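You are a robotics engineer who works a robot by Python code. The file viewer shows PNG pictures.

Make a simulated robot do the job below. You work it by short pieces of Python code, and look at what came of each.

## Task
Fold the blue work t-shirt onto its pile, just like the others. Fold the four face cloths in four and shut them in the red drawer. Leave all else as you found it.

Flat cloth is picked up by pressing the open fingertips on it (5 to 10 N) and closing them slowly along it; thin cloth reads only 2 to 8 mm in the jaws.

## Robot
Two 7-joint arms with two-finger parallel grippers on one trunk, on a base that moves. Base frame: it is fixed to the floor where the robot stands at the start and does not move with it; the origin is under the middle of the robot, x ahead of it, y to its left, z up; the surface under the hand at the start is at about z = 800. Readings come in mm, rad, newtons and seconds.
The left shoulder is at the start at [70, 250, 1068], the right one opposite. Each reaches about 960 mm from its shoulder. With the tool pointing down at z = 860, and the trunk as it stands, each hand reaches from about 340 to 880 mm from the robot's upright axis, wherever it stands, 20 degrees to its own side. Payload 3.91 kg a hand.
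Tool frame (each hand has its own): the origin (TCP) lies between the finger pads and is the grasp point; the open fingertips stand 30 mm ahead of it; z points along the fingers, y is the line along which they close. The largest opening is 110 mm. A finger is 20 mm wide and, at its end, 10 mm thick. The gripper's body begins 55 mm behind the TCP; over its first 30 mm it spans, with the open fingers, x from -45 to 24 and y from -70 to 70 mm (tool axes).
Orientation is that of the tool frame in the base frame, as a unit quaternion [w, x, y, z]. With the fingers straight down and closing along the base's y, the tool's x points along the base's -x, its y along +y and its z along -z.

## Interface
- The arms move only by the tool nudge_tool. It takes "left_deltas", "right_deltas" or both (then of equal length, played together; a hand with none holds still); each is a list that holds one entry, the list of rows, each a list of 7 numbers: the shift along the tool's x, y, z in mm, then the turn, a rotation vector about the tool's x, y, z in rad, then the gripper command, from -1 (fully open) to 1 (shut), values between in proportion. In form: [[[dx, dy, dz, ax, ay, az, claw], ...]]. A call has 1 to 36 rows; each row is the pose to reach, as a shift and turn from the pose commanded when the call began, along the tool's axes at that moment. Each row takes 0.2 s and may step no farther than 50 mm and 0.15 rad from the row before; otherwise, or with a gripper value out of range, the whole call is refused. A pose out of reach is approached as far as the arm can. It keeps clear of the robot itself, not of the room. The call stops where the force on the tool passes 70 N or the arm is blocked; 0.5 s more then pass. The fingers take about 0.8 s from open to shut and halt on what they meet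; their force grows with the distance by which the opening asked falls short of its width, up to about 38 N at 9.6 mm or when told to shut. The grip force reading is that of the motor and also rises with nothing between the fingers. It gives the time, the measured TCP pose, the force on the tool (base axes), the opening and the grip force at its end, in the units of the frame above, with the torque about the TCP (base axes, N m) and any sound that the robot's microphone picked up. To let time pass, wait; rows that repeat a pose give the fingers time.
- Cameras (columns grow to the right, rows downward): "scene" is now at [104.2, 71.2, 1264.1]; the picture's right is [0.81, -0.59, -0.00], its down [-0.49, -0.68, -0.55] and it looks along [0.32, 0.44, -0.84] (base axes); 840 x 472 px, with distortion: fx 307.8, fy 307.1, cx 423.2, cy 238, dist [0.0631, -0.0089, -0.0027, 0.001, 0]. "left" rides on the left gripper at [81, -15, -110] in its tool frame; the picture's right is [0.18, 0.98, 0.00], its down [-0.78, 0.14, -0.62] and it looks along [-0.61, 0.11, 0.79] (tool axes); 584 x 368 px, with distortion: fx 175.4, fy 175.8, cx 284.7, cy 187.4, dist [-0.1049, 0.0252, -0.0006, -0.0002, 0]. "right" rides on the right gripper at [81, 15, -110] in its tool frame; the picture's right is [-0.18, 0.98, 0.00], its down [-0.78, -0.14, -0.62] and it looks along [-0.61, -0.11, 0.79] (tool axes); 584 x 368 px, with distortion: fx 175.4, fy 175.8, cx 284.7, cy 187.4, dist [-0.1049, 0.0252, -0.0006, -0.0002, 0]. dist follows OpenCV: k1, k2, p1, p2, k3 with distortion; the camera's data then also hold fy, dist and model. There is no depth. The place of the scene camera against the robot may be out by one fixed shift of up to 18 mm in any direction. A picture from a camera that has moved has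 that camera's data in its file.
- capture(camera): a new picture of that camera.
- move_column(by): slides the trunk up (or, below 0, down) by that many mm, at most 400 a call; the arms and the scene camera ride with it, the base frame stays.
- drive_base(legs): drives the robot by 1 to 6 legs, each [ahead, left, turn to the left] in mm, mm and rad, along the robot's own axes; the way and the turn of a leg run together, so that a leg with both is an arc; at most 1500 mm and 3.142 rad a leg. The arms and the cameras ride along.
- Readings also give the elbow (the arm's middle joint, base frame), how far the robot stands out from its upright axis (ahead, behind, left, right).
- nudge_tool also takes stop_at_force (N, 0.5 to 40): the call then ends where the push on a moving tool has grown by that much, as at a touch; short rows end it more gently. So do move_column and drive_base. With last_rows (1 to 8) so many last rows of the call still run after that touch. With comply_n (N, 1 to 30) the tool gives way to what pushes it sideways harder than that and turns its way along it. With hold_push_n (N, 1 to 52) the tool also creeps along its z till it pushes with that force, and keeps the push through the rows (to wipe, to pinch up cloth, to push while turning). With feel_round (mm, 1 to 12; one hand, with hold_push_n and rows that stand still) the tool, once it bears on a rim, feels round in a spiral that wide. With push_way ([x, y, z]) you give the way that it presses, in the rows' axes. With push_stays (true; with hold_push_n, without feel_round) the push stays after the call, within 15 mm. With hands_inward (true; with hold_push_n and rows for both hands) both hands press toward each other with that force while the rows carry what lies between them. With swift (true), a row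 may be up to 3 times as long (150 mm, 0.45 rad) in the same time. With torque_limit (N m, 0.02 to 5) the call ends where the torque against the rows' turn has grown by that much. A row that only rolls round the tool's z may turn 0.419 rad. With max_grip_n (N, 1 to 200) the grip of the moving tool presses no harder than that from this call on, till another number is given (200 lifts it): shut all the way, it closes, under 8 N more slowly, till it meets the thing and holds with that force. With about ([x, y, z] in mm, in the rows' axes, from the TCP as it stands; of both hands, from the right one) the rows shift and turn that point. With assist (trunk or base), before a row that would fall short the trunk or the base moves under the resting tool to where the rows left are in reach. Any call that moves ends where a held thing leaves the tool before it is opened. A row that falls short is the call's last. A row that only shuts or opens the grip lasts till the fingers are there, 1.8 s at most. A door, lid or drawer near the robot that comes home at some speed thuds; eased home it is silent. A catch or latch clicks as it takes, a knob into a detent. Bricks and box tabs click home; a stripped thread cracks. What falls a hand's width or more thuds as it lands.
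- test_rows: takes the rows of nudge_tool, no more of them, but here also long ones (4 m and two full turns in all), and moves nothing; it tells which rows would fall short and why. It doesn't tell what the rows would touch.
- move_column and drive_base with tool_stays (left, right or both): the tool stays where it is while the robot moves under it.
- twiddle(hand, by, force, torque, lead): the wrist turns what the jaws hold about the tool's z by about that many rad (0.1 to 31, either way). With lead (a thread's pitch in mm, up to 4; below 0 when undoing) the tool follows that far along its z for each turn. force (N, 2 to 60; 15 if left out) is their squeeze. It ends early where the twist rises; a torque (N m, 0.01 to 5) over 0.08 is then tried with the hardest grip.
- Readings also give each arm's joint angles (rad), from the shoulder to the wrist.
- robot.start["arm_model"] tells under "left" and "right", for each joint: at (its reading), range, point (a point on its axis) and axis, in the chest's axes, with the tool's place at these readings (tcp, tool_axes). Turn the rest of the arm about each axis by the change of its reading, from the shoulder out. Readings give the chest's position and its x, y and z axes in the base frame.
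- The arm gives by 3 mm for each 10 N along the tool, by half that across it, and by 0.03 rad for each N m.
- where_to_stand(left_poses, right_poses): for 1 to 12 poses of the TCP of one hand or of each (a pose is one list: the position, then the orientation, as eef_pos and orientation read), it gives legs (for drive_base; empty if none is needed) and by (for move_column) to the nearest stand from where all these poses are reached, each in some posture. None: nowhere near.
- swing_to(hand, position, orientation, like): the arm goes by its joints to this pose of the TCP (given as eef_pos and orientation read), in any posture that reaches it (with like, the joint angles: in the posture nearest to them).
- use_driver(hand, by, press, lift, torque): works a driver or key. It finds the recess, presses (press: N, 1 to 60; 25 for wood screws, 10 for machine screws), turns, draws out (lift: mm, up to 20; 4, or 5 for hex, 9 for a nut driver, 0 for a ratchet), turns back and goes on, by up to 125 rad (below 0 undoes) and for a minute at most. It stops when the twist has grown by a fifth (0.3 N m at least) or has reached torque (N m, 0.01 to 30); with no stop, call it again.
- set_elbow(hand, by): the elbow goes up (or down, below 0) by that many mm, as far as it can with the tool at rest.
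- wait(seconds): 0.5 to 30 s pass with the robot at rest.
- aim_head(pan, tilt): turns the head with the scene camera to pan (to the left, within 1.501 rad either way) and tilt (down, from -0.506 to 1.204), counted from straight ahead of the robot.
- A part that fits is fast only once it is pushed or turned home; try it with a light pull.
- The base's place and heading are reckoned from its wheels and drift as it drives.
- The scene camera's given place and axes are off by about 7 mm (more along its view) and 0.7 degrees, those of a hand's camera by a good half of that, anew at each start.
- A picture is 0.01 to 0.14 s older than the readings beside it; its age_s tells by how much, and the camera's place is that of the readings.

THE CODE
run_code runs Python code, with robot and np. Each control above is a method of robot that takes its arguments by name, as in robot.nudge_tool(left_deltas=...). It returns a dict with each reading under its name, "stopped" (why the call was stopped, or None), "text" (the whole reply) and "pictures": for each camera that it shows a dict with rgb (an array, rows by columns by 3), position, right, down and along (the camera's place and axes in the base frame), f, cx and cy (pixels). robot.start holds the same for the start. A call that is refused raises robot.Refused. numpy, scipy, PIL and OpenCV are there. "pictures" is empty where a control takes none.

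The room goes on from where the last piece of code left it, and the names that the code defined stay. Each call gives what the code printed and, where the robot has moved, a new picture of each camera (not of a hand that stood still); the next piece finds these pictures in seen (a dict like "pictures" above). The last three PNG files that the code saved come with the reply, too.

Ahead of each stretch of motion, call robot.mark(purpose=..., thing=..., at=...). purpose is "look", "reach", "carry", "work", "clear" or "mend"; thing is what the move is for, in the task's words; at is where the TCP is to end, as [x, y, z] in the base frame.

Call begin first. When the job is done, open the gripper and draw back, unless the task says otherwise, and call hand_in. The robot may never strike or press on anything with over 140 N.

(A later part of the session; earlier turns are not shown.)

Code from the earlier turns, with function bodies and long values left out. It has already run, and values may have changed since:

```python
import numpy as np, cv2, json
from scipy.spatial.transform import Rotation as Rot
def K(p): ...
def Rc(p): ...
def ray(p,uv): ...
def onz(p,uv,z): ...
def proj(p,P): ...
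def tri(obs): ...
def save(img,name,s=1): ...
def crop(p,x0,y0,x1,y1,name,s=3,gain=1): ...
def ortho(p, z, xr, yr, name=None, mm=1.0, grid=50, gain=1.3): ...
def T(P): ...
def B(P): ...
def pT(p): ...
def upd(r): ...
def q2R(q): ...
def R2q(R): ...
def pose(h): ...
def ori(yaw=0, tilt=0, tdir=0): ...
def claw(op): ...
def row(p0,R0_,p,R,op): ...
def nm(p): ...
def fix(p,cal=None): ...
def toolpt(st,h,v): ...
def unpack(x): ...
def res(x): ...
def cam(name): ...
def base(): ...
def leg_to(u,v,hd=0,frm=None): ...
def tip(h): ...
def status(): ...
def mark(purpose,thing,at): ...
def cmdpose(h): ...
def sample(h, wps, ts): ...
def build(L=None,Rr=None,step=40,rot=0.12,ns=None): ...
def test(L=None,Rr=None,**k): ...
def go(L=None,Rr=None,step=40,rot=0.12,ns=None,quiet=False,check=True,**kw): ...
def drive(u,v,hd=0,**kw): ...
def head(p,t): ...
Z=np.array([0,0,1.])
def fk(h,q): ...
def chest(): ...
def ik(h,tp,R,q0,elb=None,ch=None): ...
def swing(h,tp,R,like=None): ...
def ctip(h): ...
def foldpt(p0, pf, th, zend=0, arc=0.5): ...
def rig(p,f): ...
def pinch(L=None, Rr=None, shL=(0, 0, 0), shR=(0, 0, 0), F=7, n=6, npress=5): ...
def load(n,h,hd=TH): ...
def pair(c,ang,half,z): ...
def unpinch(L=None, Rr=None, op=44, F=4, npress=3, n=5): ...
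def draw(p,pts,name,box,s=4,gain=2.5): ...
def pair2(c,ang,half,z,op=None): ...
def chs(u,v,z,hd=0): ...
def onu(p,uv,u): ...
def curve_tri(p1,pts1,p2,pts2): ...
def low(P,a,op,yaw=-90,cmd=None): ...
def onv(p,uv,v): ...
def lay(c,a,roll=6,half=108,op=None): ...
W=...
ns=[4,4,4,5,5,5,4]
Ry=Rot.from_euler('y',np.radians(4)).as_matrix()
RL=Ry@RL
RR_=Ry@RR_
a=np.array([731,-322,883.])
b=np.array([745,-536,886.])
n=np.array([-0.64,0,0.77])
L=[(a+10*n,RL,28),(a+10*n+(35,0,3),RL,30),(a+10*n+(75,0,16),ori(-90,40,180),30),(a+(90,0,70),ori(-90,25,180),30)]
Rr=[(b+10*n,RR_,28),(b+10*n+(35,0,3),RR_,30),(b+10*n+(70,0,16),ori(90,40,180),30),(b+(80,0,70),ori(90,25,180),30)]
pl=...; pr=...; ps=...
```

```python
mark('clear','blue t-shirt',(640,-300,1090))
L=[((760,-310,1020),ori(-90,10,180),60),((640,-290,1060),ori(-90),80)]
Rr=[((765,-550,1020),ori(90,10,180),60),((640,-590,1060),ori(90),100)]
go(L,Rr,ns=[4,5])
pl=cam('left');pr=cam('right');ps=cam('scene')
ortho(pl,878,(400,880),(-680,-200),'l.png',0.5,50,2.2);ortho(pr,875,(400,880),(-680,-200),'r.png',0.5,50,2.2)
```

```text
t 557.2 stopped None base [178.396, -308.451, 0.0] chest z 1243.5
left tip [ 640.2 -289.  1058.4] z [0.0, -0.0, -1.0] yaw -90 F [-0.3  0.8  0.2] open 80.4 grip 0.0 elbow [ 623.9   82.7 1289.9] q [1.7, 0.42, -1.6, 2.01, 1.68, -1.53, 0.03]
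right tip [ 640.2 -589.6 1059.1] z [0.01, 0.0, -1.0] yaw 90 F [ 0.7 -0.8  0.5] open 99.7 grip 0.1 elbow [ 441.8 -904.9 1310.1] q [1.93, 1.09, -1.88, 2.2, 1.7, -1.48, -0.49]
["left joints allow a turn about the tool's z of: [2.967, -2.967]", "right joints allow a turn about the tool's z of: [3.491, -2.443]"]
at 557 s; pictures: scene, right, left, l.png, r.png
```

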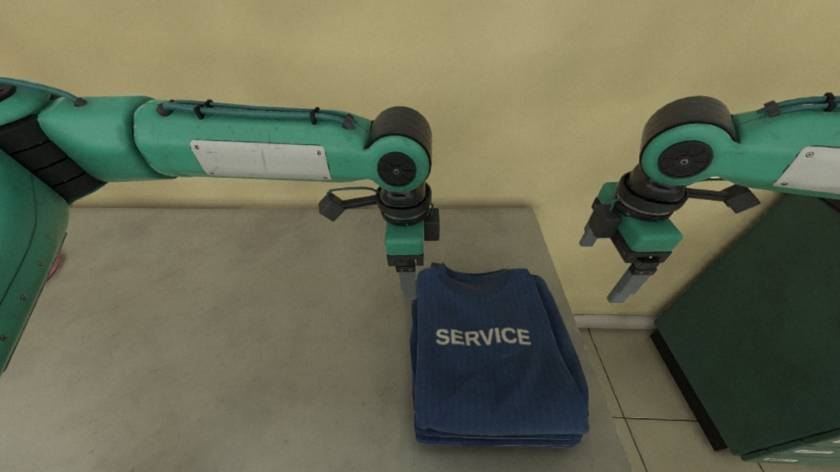

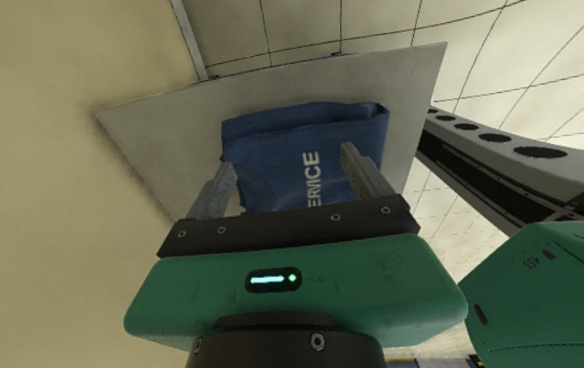

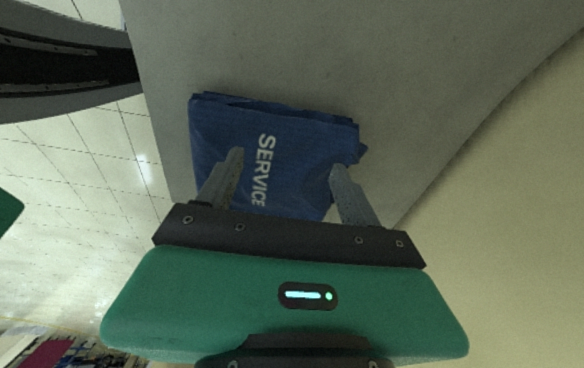

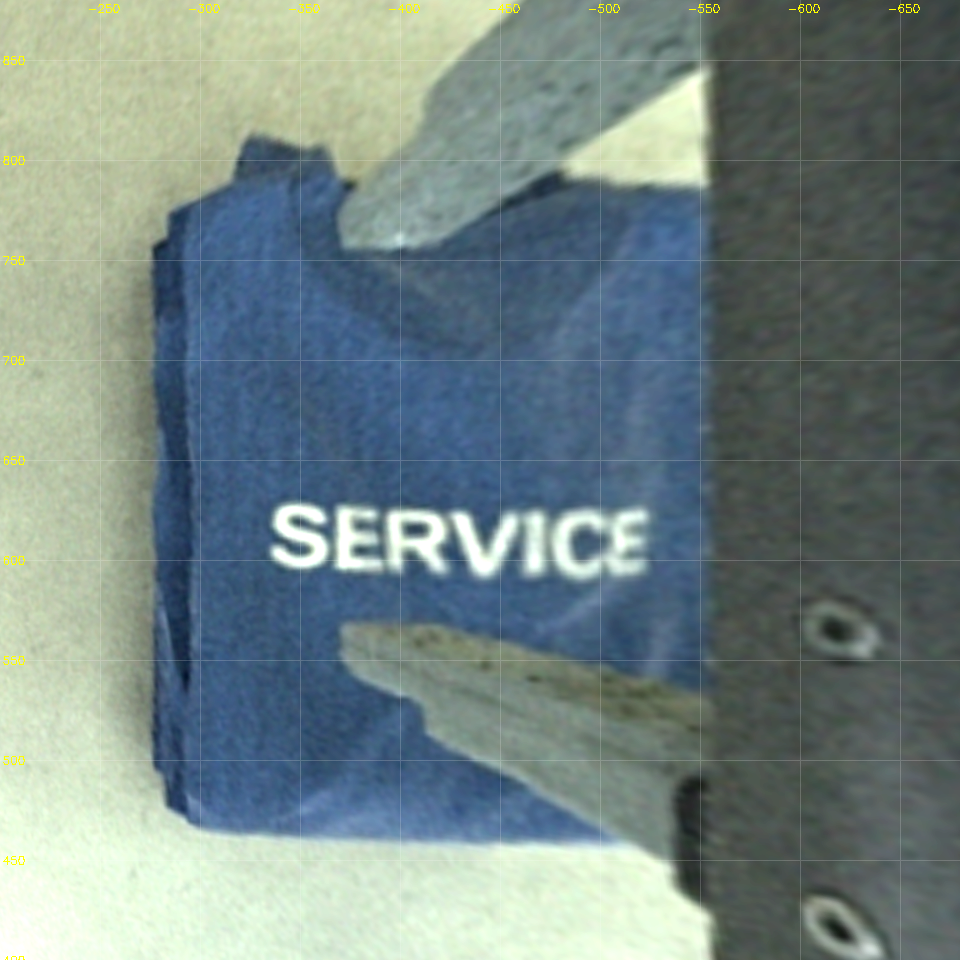

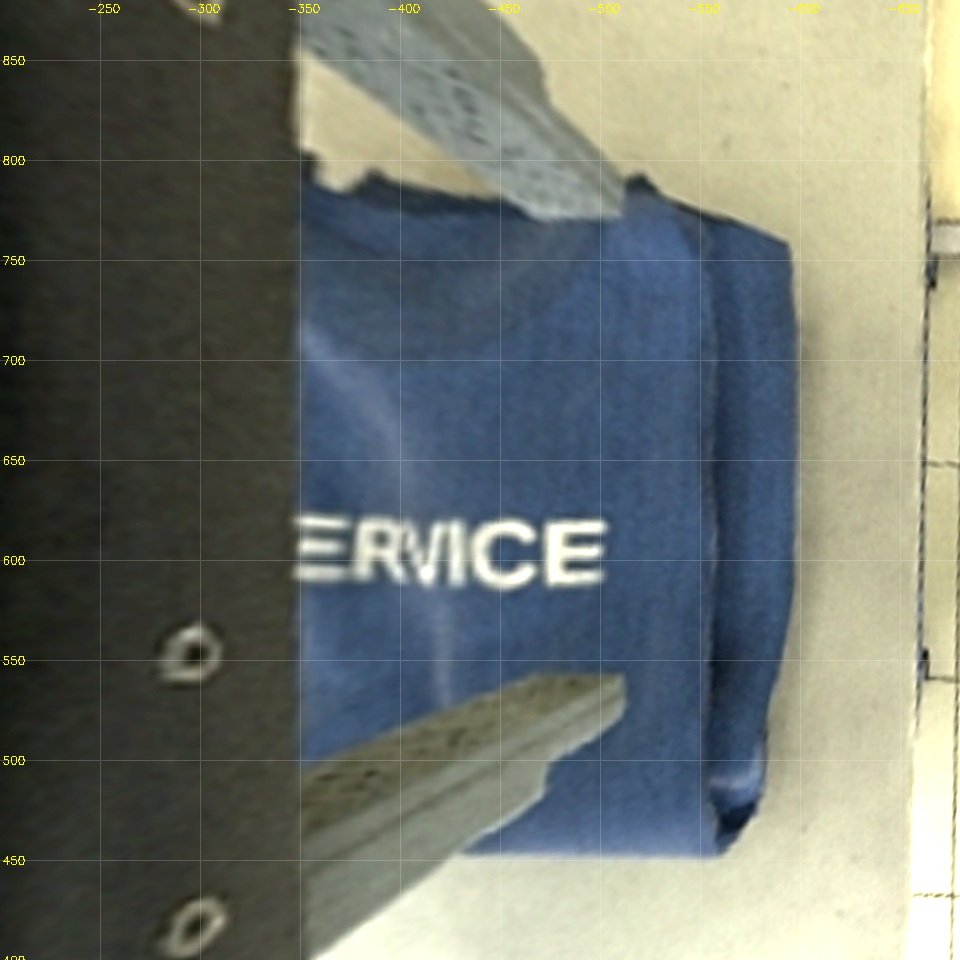

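```python
mark('work','blue t-shirt',(655,-578,895))
Rr=[((655,-625,930),ori(90),110),((655,-626,852),None,110),((655,-592,852),None,110),((655,-588,866),None,110),((655,-572,870),None,110),(None,),((655,-600,878),None,110),((640,-610,980),None,110)]
go(None,Rr,ns=[4,3,4,2,3,1,2,3])
pr=cam('right');ps=cam('scene')
ortho(pr,875,(400,880),(-680,-200),'r.png',0.5,50,2.2);ortho(ps,880,(400,880),(-680,-200),'s.png',0.5,50,2.0)
```

```text
t 562.8 stopped None base [178.396, -308.451, -0.002] chest z 1243.8
left tip [ 639.  -288.9 1058.8] z [0.0, -0.0, -1.0] yaw -90 F [-0.1  0.8  0. ] open 80.4 grip 0.0 elbow [ 624.2   83.8 1291. ] q [1.7, 0.42, -1.6, 2.01, 1.68, -1.53, 0.03]
right tip [ 639.4 -609.4  979.8] z [-0.0, -0.0, -1.0] yaw 90 F [ 0.1 -0.9  0.4] open 107.5 grip 0.2 elbow [ 438.2 -911.1 1279.9] q [1.8, 1.12, -1.96, 2.19, 1.54, -1.36, -0.52]
["right joints allow a turn about the tool's z of: [3.491, -2.443]"]
at 563 s; pictures: scene, right, r.png, s.png
```

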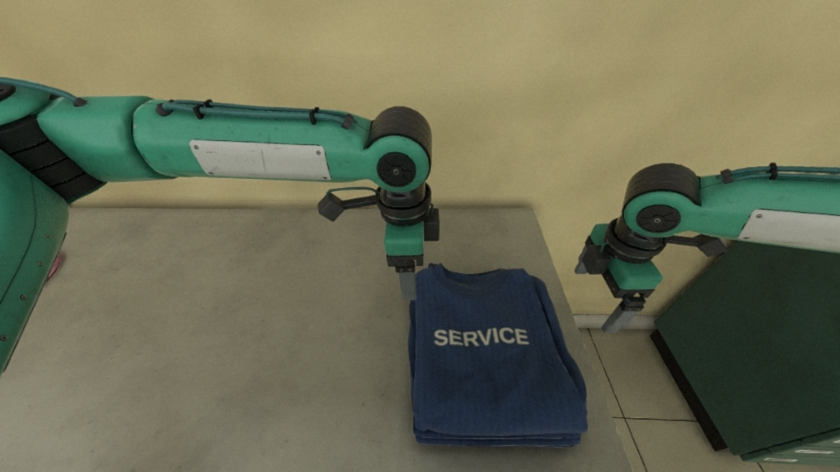

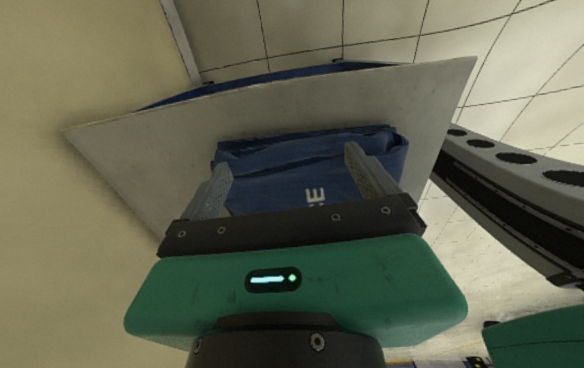

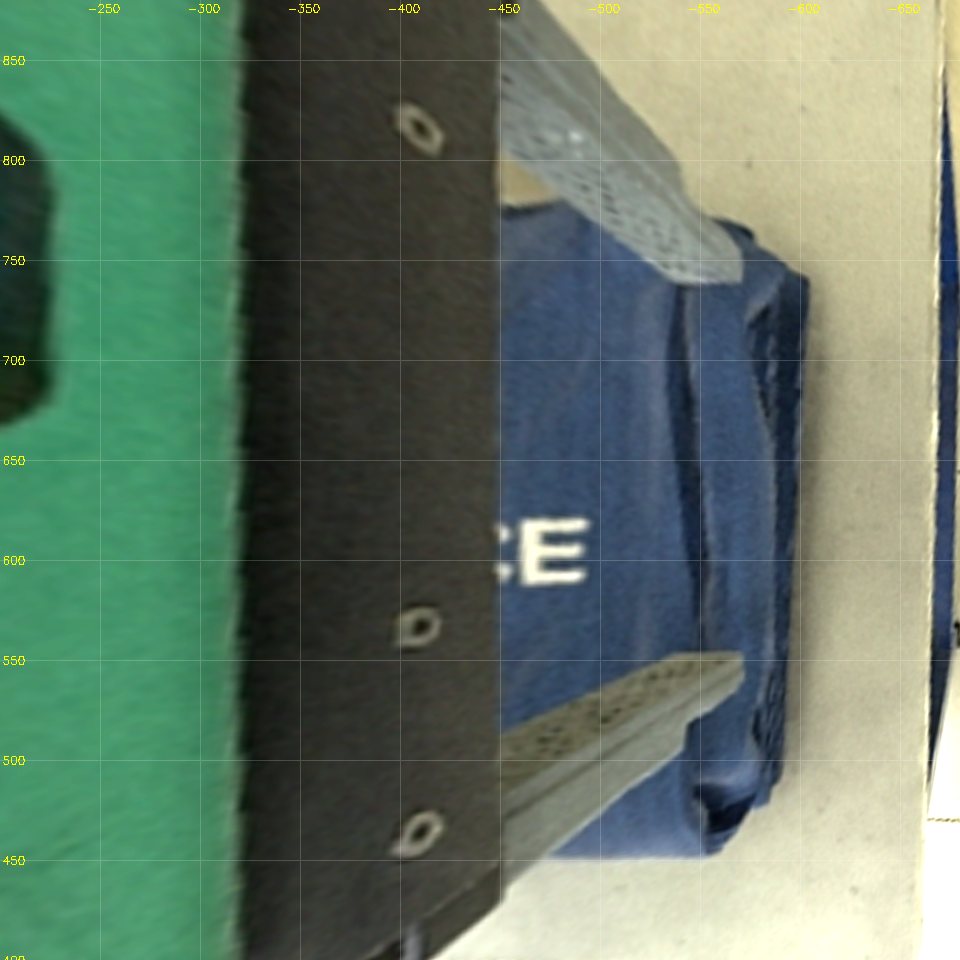

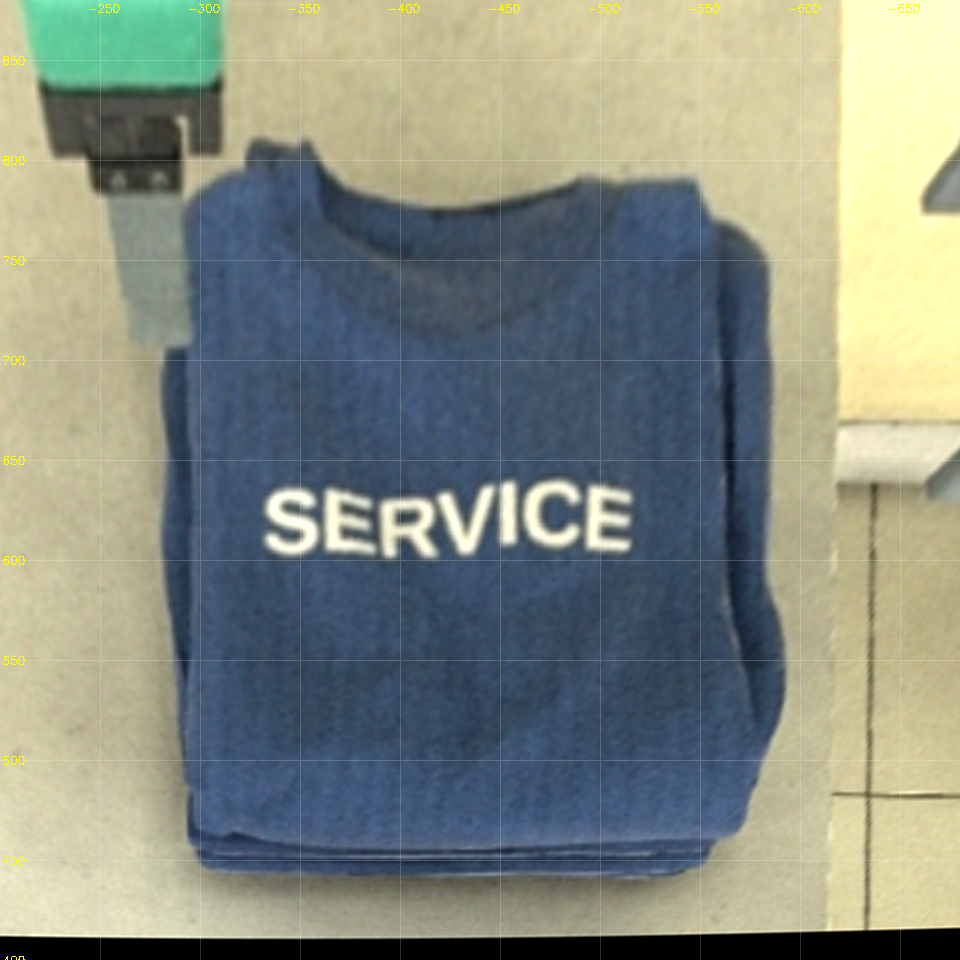

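```python
mark('reach','green face cloth',(645,900,990))
b=base()
go([((b[0]+590,b[1]+150,1000),ori(-90),40)],[((b[0]+590,b[1]-150,1000),ori(90),40)],ns=[6],quiet=True)
drive(40,772,0)
pl=cam('left');pr=cam('right');ps=cam('scene')
ortho(ps,804,(330,1130),(450,1300),'s.png',0.7,50,1.5)
ortho(pl,804,(330,1000),(600,1100),'l.png',0.6,50,1.8);ortho(pr,804,(330,1000),(450,950),'r.png',0.6,50,1.8)
```

```text
t 570.9 stopped None base [49.252, 766.307, 0.0] chest z 1247.6
left tip [635.5 915.4 999.8] z [0.0, -0.0, -1.0] yaw -90 F [-0.1  0.6 -0.1] open 40.3 grip 0.1 elbow [ 450.  1238.3 1252.9] q [1.59, 0.64, -1.66, 1.76, 1.57, -1.48, -0.45]
right tip [ 634.9  615.2 1000.5] z [0.0, 0.0, -1.0] yaw 90 F [ 0.3 -0.8  0.9] open 39.8 grip 0.0 elbow [ 450.1  298.9 1298. ] q [1.74, 0.62, -1.86, 1.76, 1.67, -1.36, -0.46]
at 571 s; pictures: scene, right, left, s.png, l.png, r.png
```

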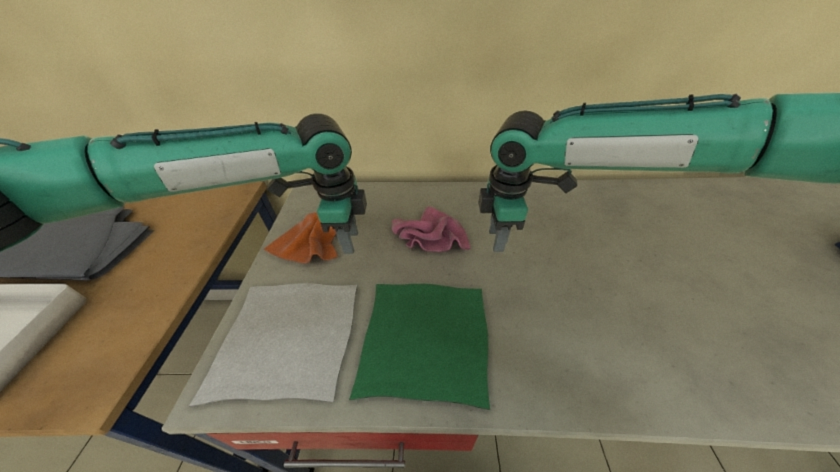

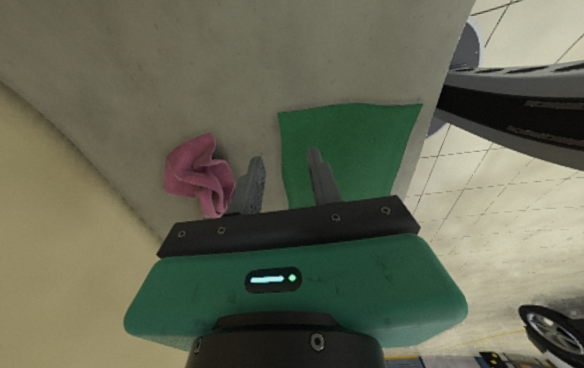

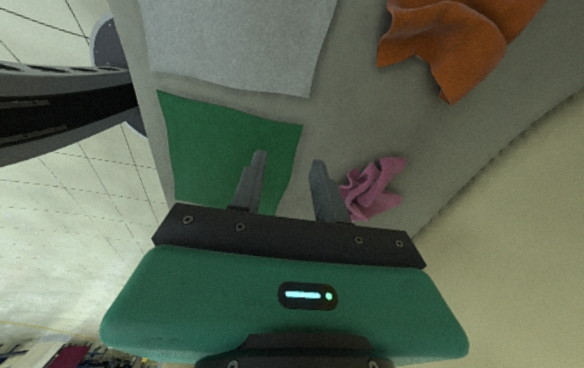

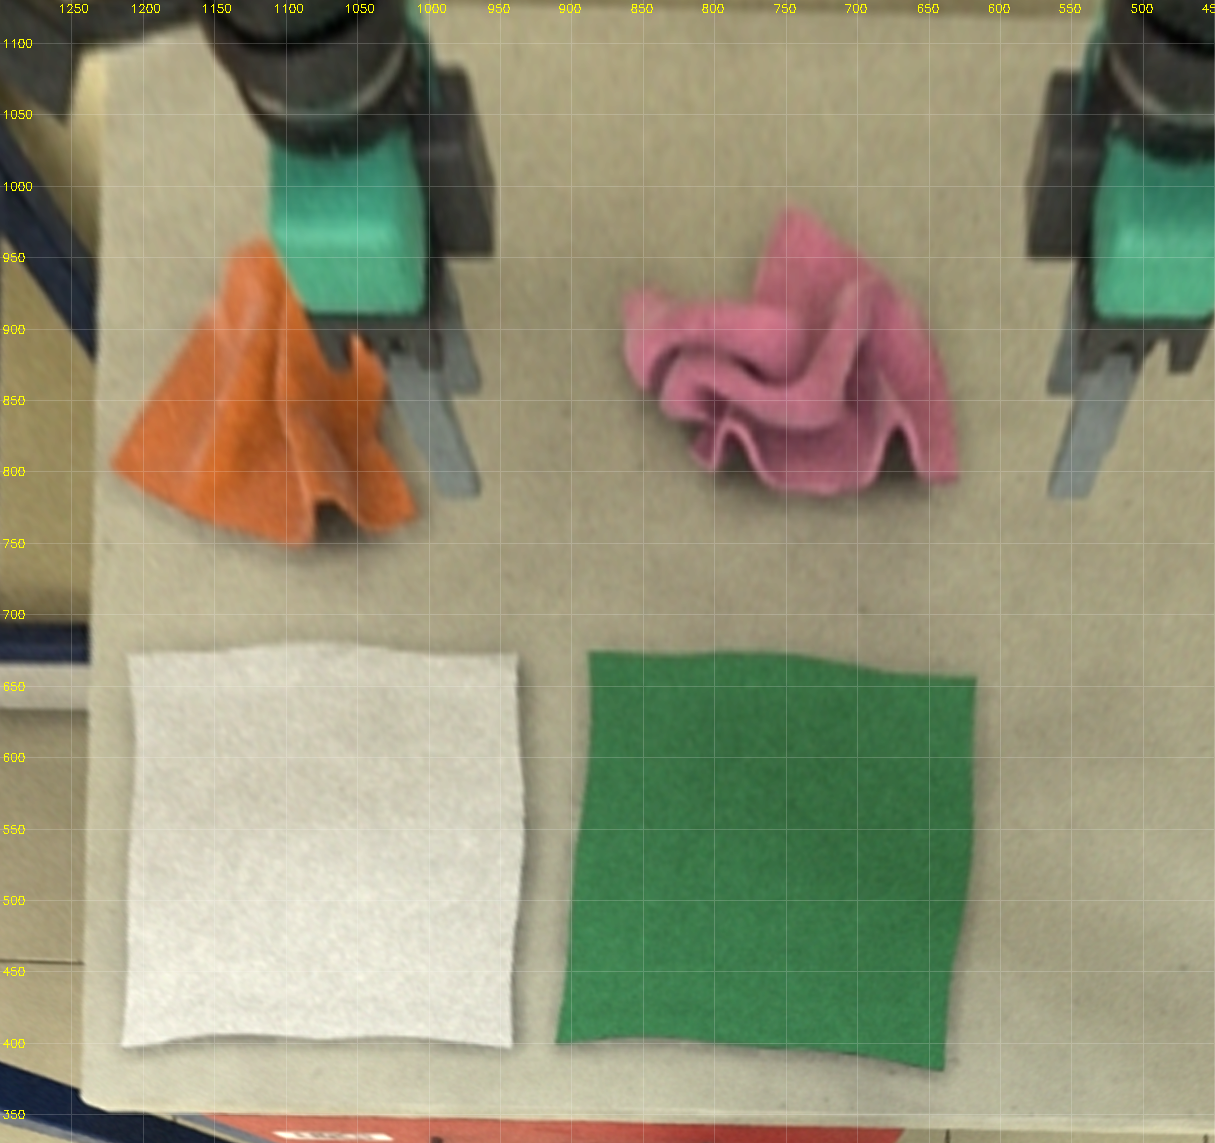

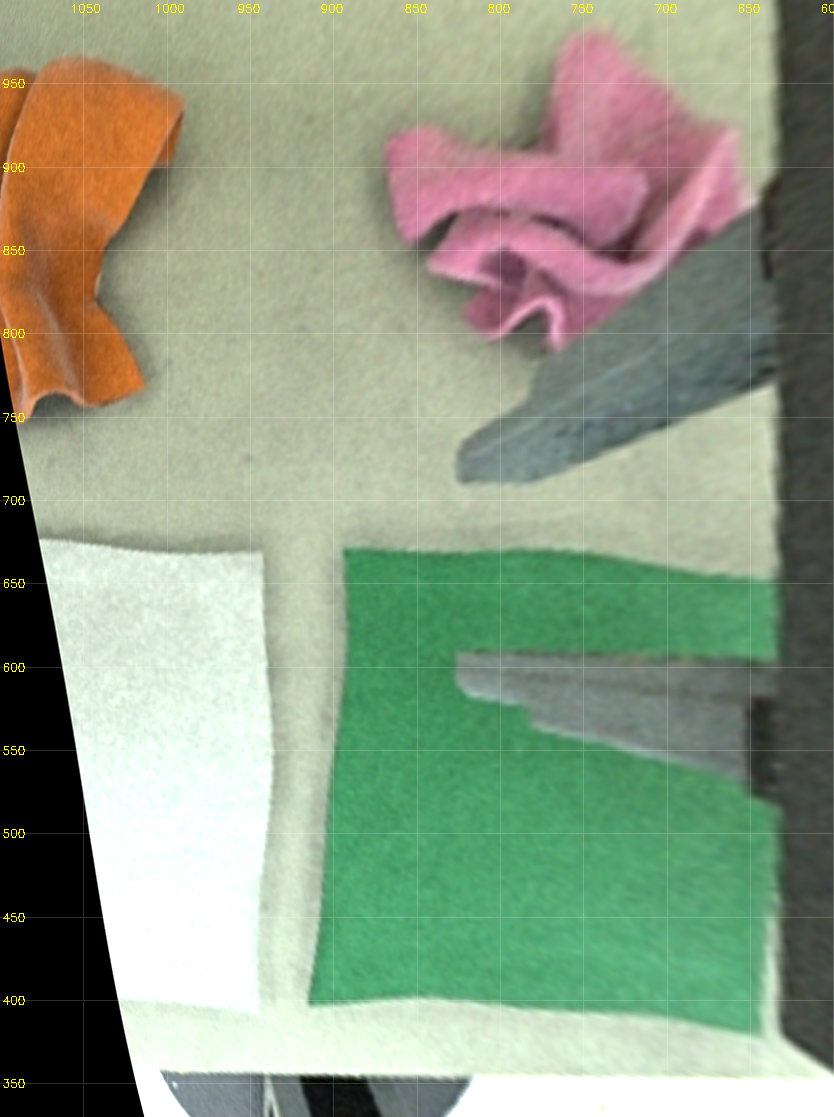

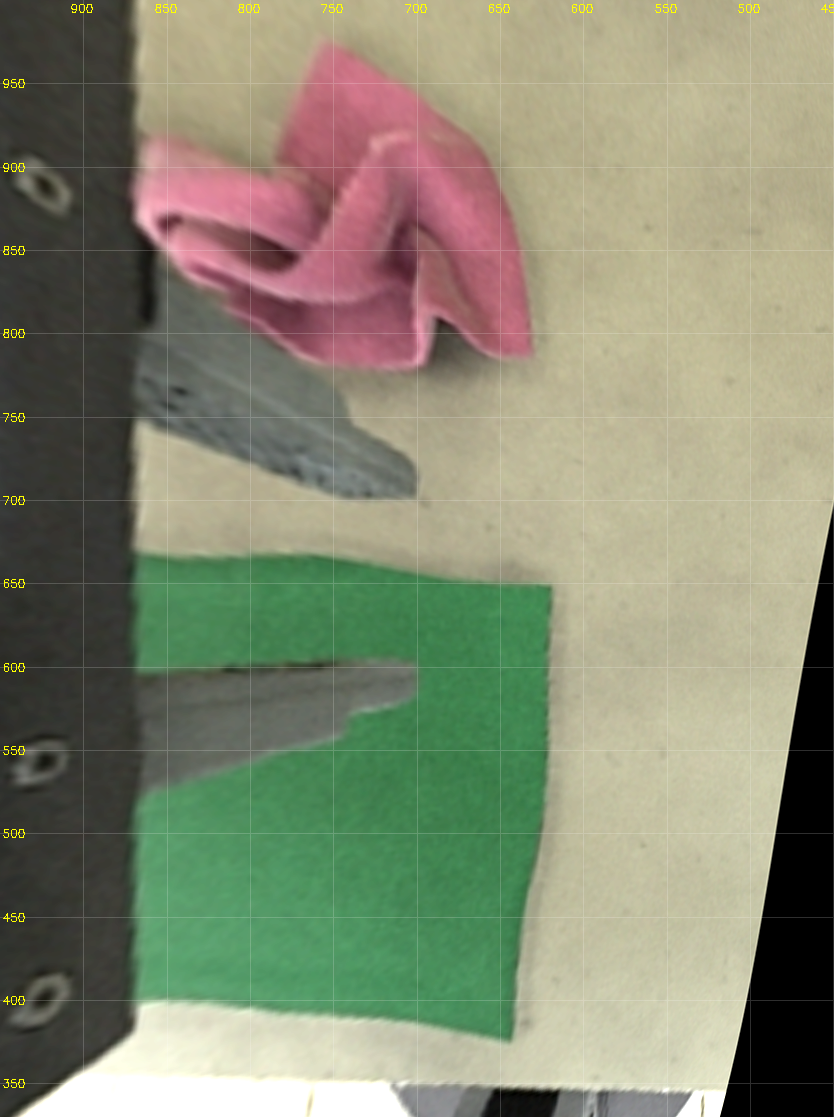

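```python
def e2(a): return np.array([np.cos(np.radians(a)),np.sin(np.radians(a)),0.])
def P3(p,z): return np.array([p[0],p[1],z],float)
ang=-4.6;ex,ey=e2(ang),e2(ang+90)
pL=P3((672,892),835)-15*ex-17*ey;pR=P3((650,619),835)-15*ex+17*ey
mark('reach','green face cloth',pL)
go([(pL,ori(ang-90,-3,ang),34)],[(pR,ori(ang+90,-3,ang),34)],ns=[7])
pl=cam('left');pr=cam('right')
a=ortho(pl,804,(590,730),(820,960),None,0.25,10,1.8);b=ortho(pr,804,(570,710),(550,690),None,0.25,10,1.8);save(np.hstack([a,b]),'o.png')
```

```text
t 572.9 stopped None base [49.213, 766.215, 0.0] chest z 1247.3
left tip [655.7 876.  835. ] z [-0.05, 0.0, -1.0] yaw -95 F [-0.3  0.7  0.1] open 34.4 grip 0.1 elbow [ 476.  1176.3 1168.1] q [1.36, 0.46, -1.76, 1.49, 1.44, -1.3, -0.59]
right tip [636.2 637.  835.2] z [-0.05, 0.0, -1.0] yaw 85 F [ 0.3 -0.9  1. ] open 33.6 grip 0.0 elbow [ 477.   342.8 1210. ] q [1.49, 0.49, -1.96, 1.57, 1.54, -1.17, -0.4]
["left joints allow a turn about the tool's z of: [2.269, -3.665]", "right joints allow a turn about the tool's z of: [3.316, -2.443]"]
at 573 s; pictures: scene, right, left, o.png
```

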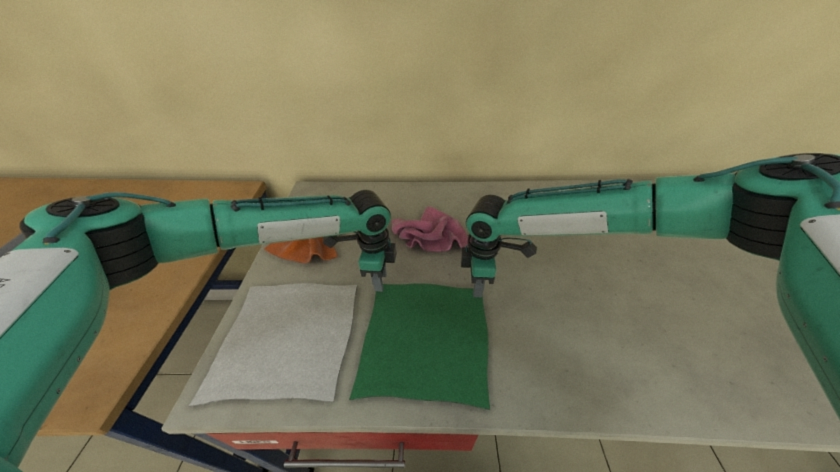

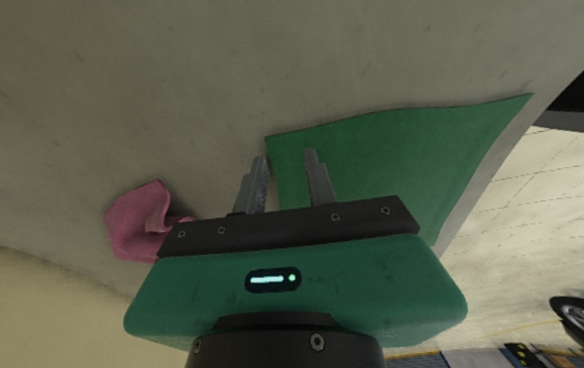

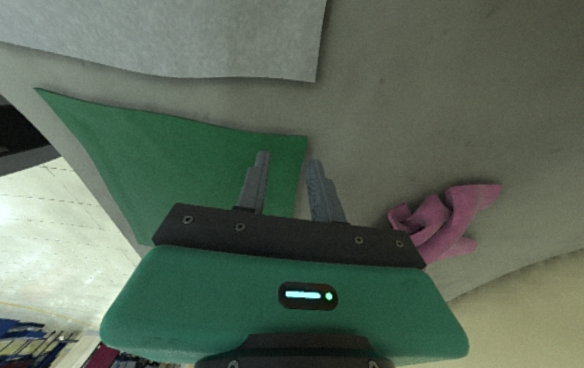

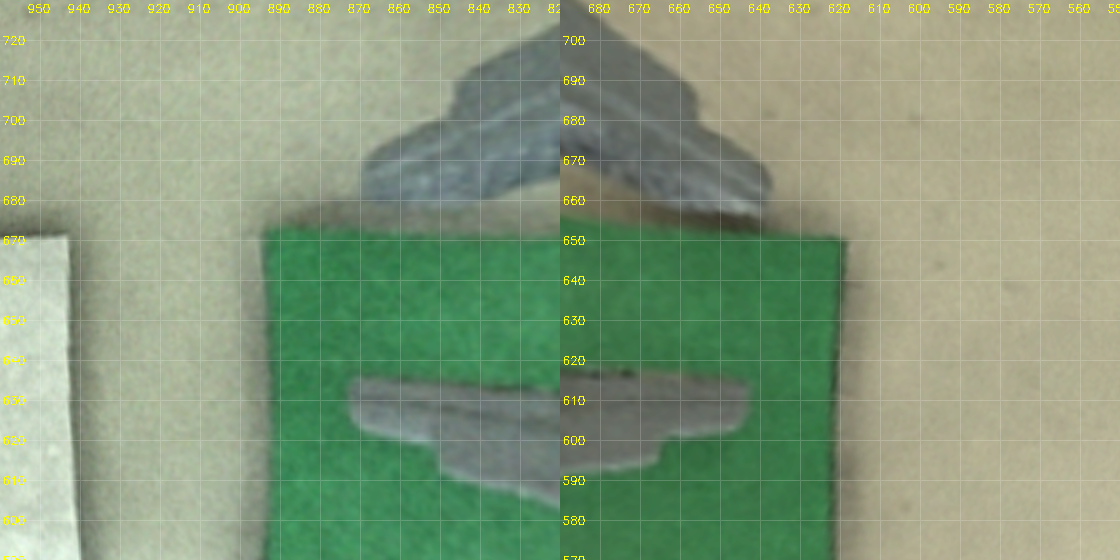

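```python
go([(P3(pL+(0.5,1,0),812),)],[(P3(pR,812),)],ns=[3],quiet=True)
pinch(True,True,-14*ex,-14*ex,F=6,n=6,npress=5)
pl=cam('left');pr=cam('right')
crop(pl,220,90,360,220,'l.png',6,2.2);crop(pr,220,90,360,220,'r.png',6,2.2)
```

```text
t 577.2 stopped None base [49.213, 766.215, 0.0] chest z 1247.4
left tip [642.7 877.6 805. ] z [-0.06, -0.0, -1.0] yaw -95 F [ 0.3 -0.1  6.5] open 3.9 grip 34.8 elbow [ 471.2 1177.4 1149.9] q [1.31, 0.47, -1.77, 1.49, 1.4, -1.27, -0.58]
right tip [622.7 638.7 808.6] z [-0.05, 0.01, -1.0] yaw 86 F [ 1.4 -0.3  4.5] open 3.9 grip 38.0 elbow [ 474.6  341.8 1193. ] q [1.44, 0.49, -1.96, 1.58, 1.49, -1.13, -0.37]
["left joints allow a turn about the tool's z of: [2.443, -3.665]", "right joints allow a turn about the tool's z of: [3.316, -2.618]"]
at 577 s; pictures: scene, right, left, l.png, r.png
```

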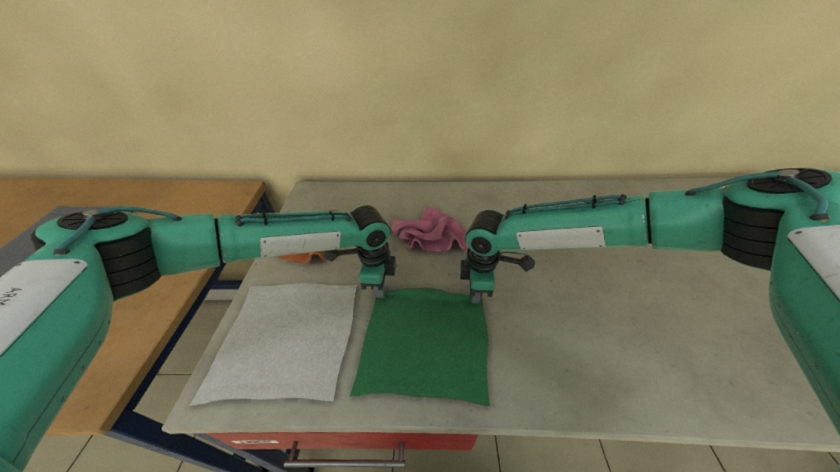

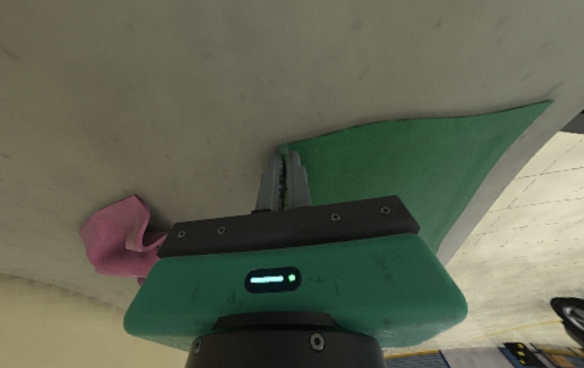

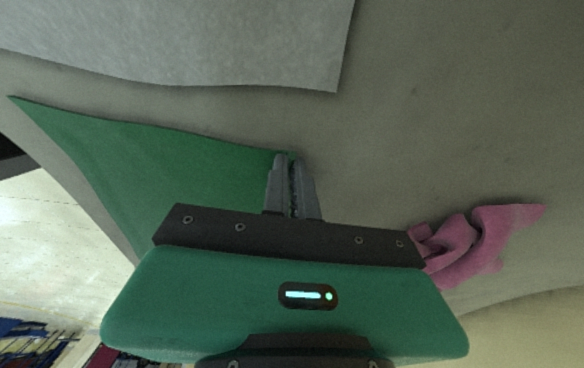

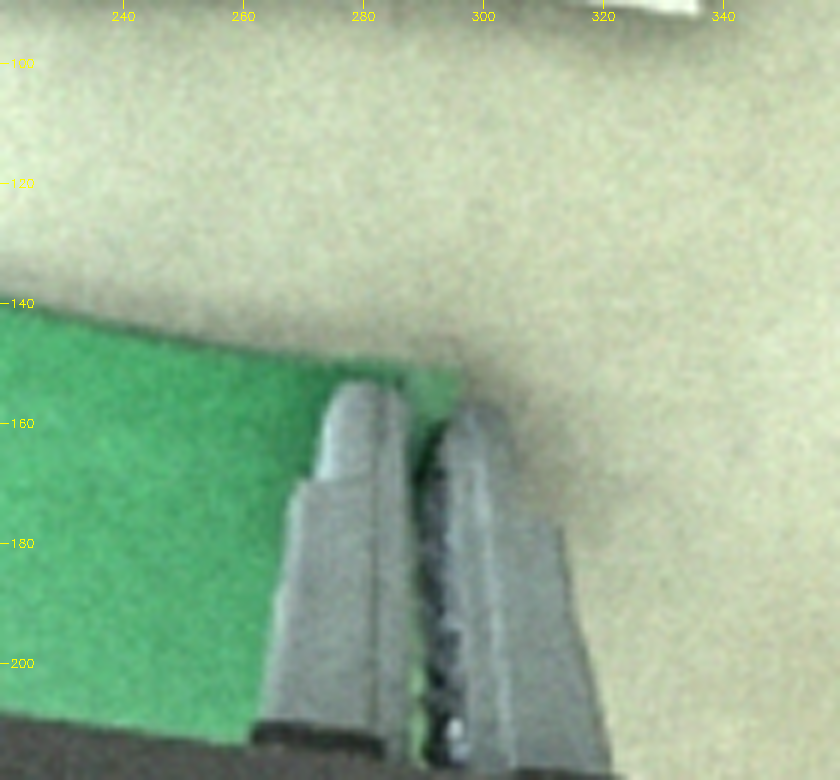

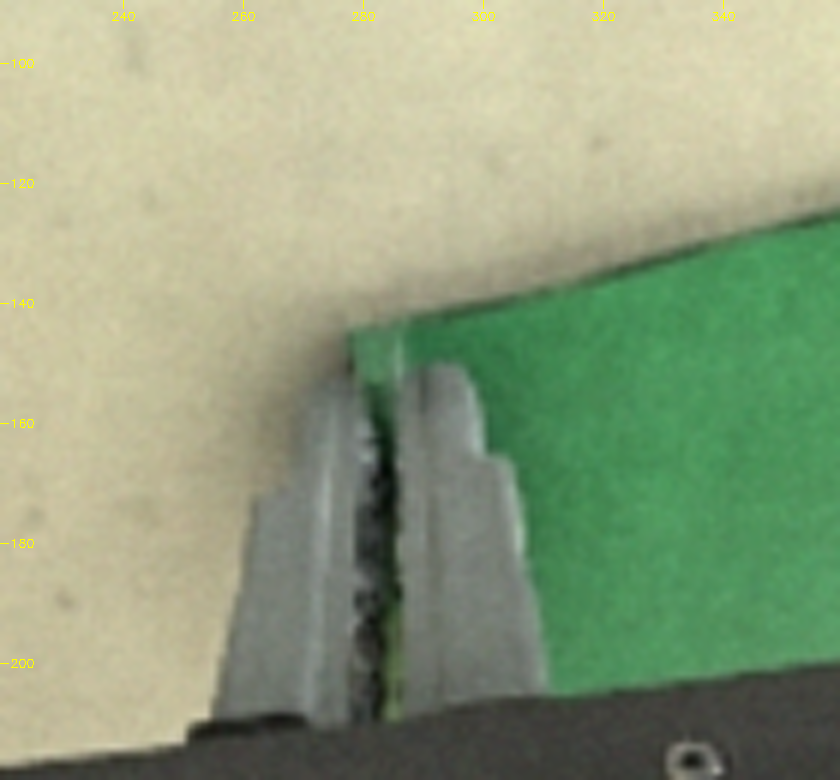

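```python
def arc(p0,p1,ang,yaw,lean1=45,lean0=0,apex=0.47,hend=None):
    # fold path from the pinch p0 to p1 (z of p1 = end height); fingers lean toward ang at the end
    D=np.linalg.norm((p1-p0)[:2]);W=[]
    for f,h,l in[(0.06,0.30,0),(0.22,0.68,0.1),(0.46,1.0,0.35),(0.71,0.82,0.65),(0.89,0.45,0.9),(1,0,1)]:
        q=p0+(p1-p0)*f;q[2]=p0[2]+h*apex*D+(p1[2]-p0[2])*f**3
        W.append((q,ori(yaw,lean0+(lean1-lean0)*l,ang),0))
    return W
a0,b0=tip('left'),tip('right')
a1=P3(a0-203*ex,820);b1=P3(b0-203*ex,822)
L=arc(a0,a1,ang,ang-90);Rr=arc(b0,b1,ang,ang+90);ns=[3,3,4,4,3,3]
if test(L,Rr,ns=ns):
    mark('work','green face cloth',a1)
    go(L,Rr,ns=ns)
    pl=cam('left');pr=cam('right');ps=cam('scene')
    crop(pl,160,60,420,220,'l.png',5,2.2);crop(pr,160,60,420,220,'r.png',5,2.2);ortho(ps,806,(340,640),(580,960),'s.png',0.4,20,1.6)
```

```text
20 rows: every row is in reach
t 581.7 stopped None base [49.213, 766.215, 0.0] chest z 1247.6
left tip [439.6 894.2 818.9] z [0.71, -0.05, -0.71] yaw -95 F [-0.1  0.6  0.3] open 3.9 grip 34.4 elbow [ 402.4 1241.2 1078.2] q [1.06, 0.64, -2.13, 2.35, -0.1, -1.61, 0.38]
right tip [419.6 655.2 820.5] z [0.7, -0.06, -0.71] yaw 86 F [-1.1 -0.9 -0.8] open 3.6 grip 37.7 elbow [ 477.   399.4 1115.1] q [1.25, 0.33, -2.34, 2.33, 0.17, -1.82, 0.82]
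["left joints allow a turn about the tool's z of: [3.84, -4.363]", "right joints allow a turn about the tool's z of: [4.189, -4.014]"]
at 582 s; pictures: scene, right, left, l.png, r.png, s.png
```

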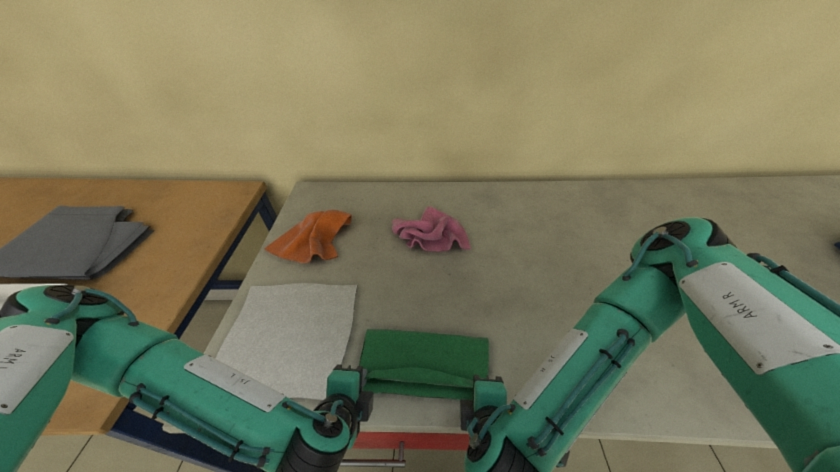

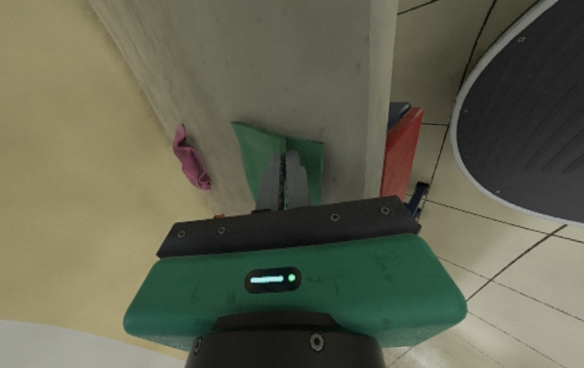

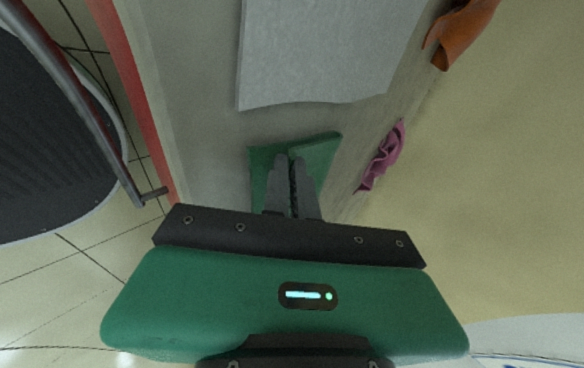

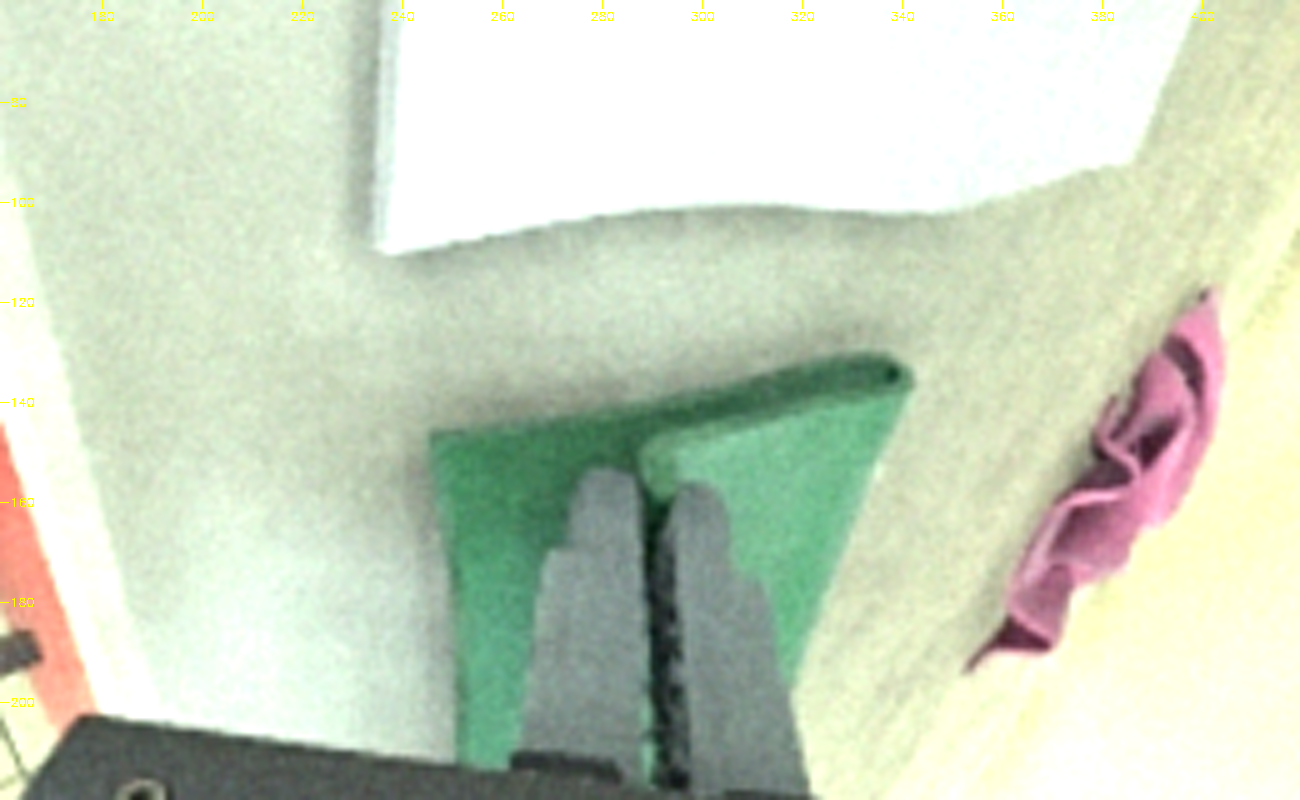

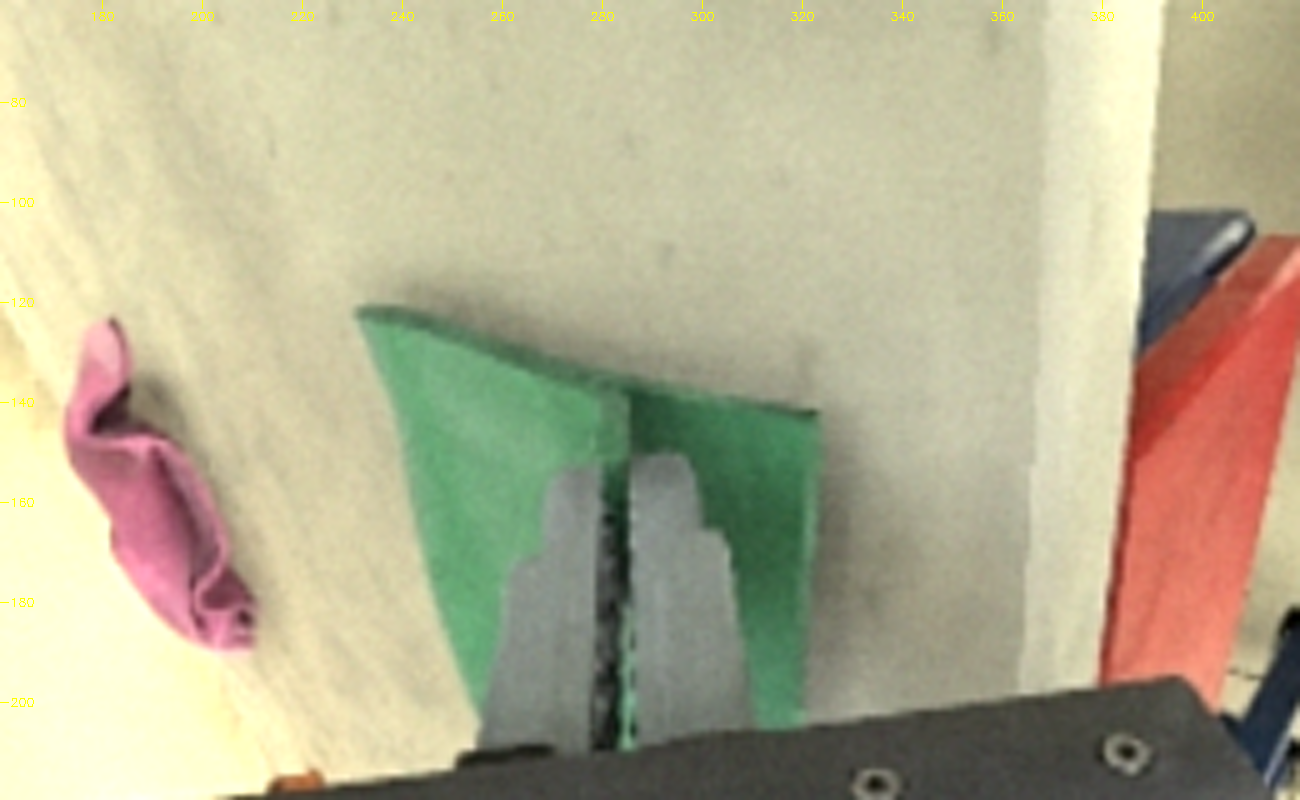

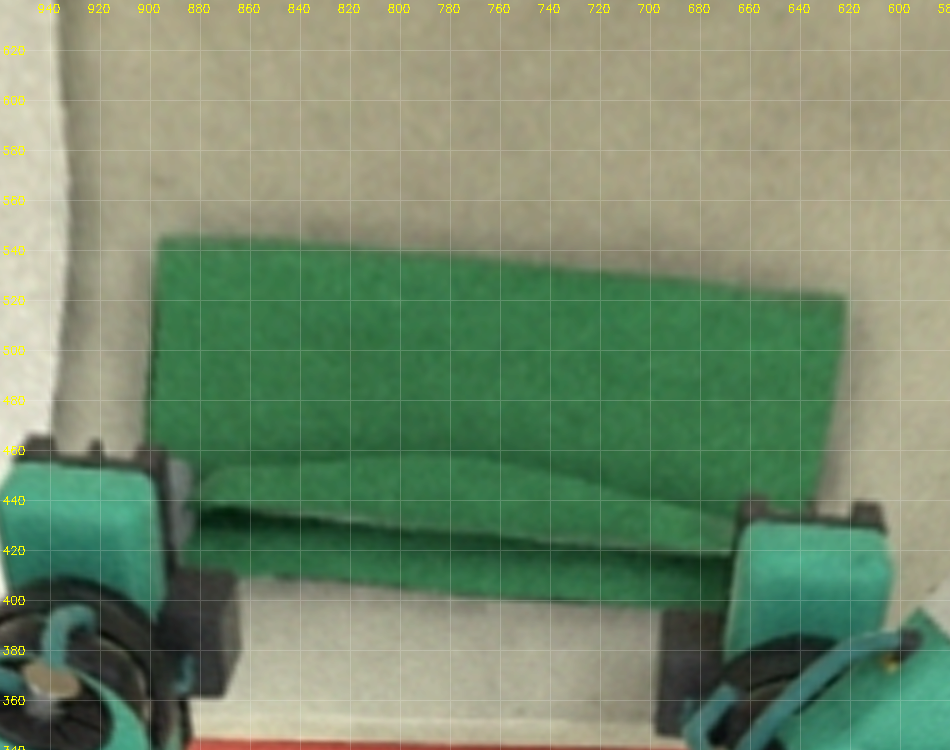

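```python
a,b=ctip('left'),ctip('right')
L=[(a-2*ex-3*Z,None,0),(a-4*ex+1*Z,None,18),(a-40*ex+14*Z,None,22),(a-40*ex+90*Z,ori(ang-90,20,ang),34)]
Rr=[(b-2*ex-3*Z,None,0),(b-4*ex+1*Z,None,18),(b-40*ex+14*Z,None,22),(b-40*ex+90*Z,ori(ang+90,20,ang),34)]
mark('clear','green face cloth',L[-1][0])
if test(L,Rr,ns=[1,3,4,4]):
    go(L,Rr,ns=[1,3,4,4])
    pl=cam('left');pr=cam('right');ps=cam('scene')
    ortho(pl,806,(340,640),(580,960),'l.png',0.4,20,2);ortho(pr,806,(340,640),(580,960),'r.png',0.4,20,2);ortho(ps,806,(340,640),(580,960),'s.png',0.4,20,1.6)
```

```text
12 rows: left hand would fall short: row 11, 12 (row 11: joint 4 at its end (1 is at the shoulder); short by 17.0 mm and 0.07 rad; the last pose is in reach with the trunk moved by 50.0 mm; with assist the robot looks for a place from which the rows are in reach)
right hand would fall short: row 12 (row 12: joint 4 at its end (1 is at the shoulder); short by 26.0 mm and 0.105 rad; the last pose is in reach with the trunk moved by 50.0 mm; with assist the robot looks for a place from which the rows are in reach)
at 582 s; pictures: scene
```

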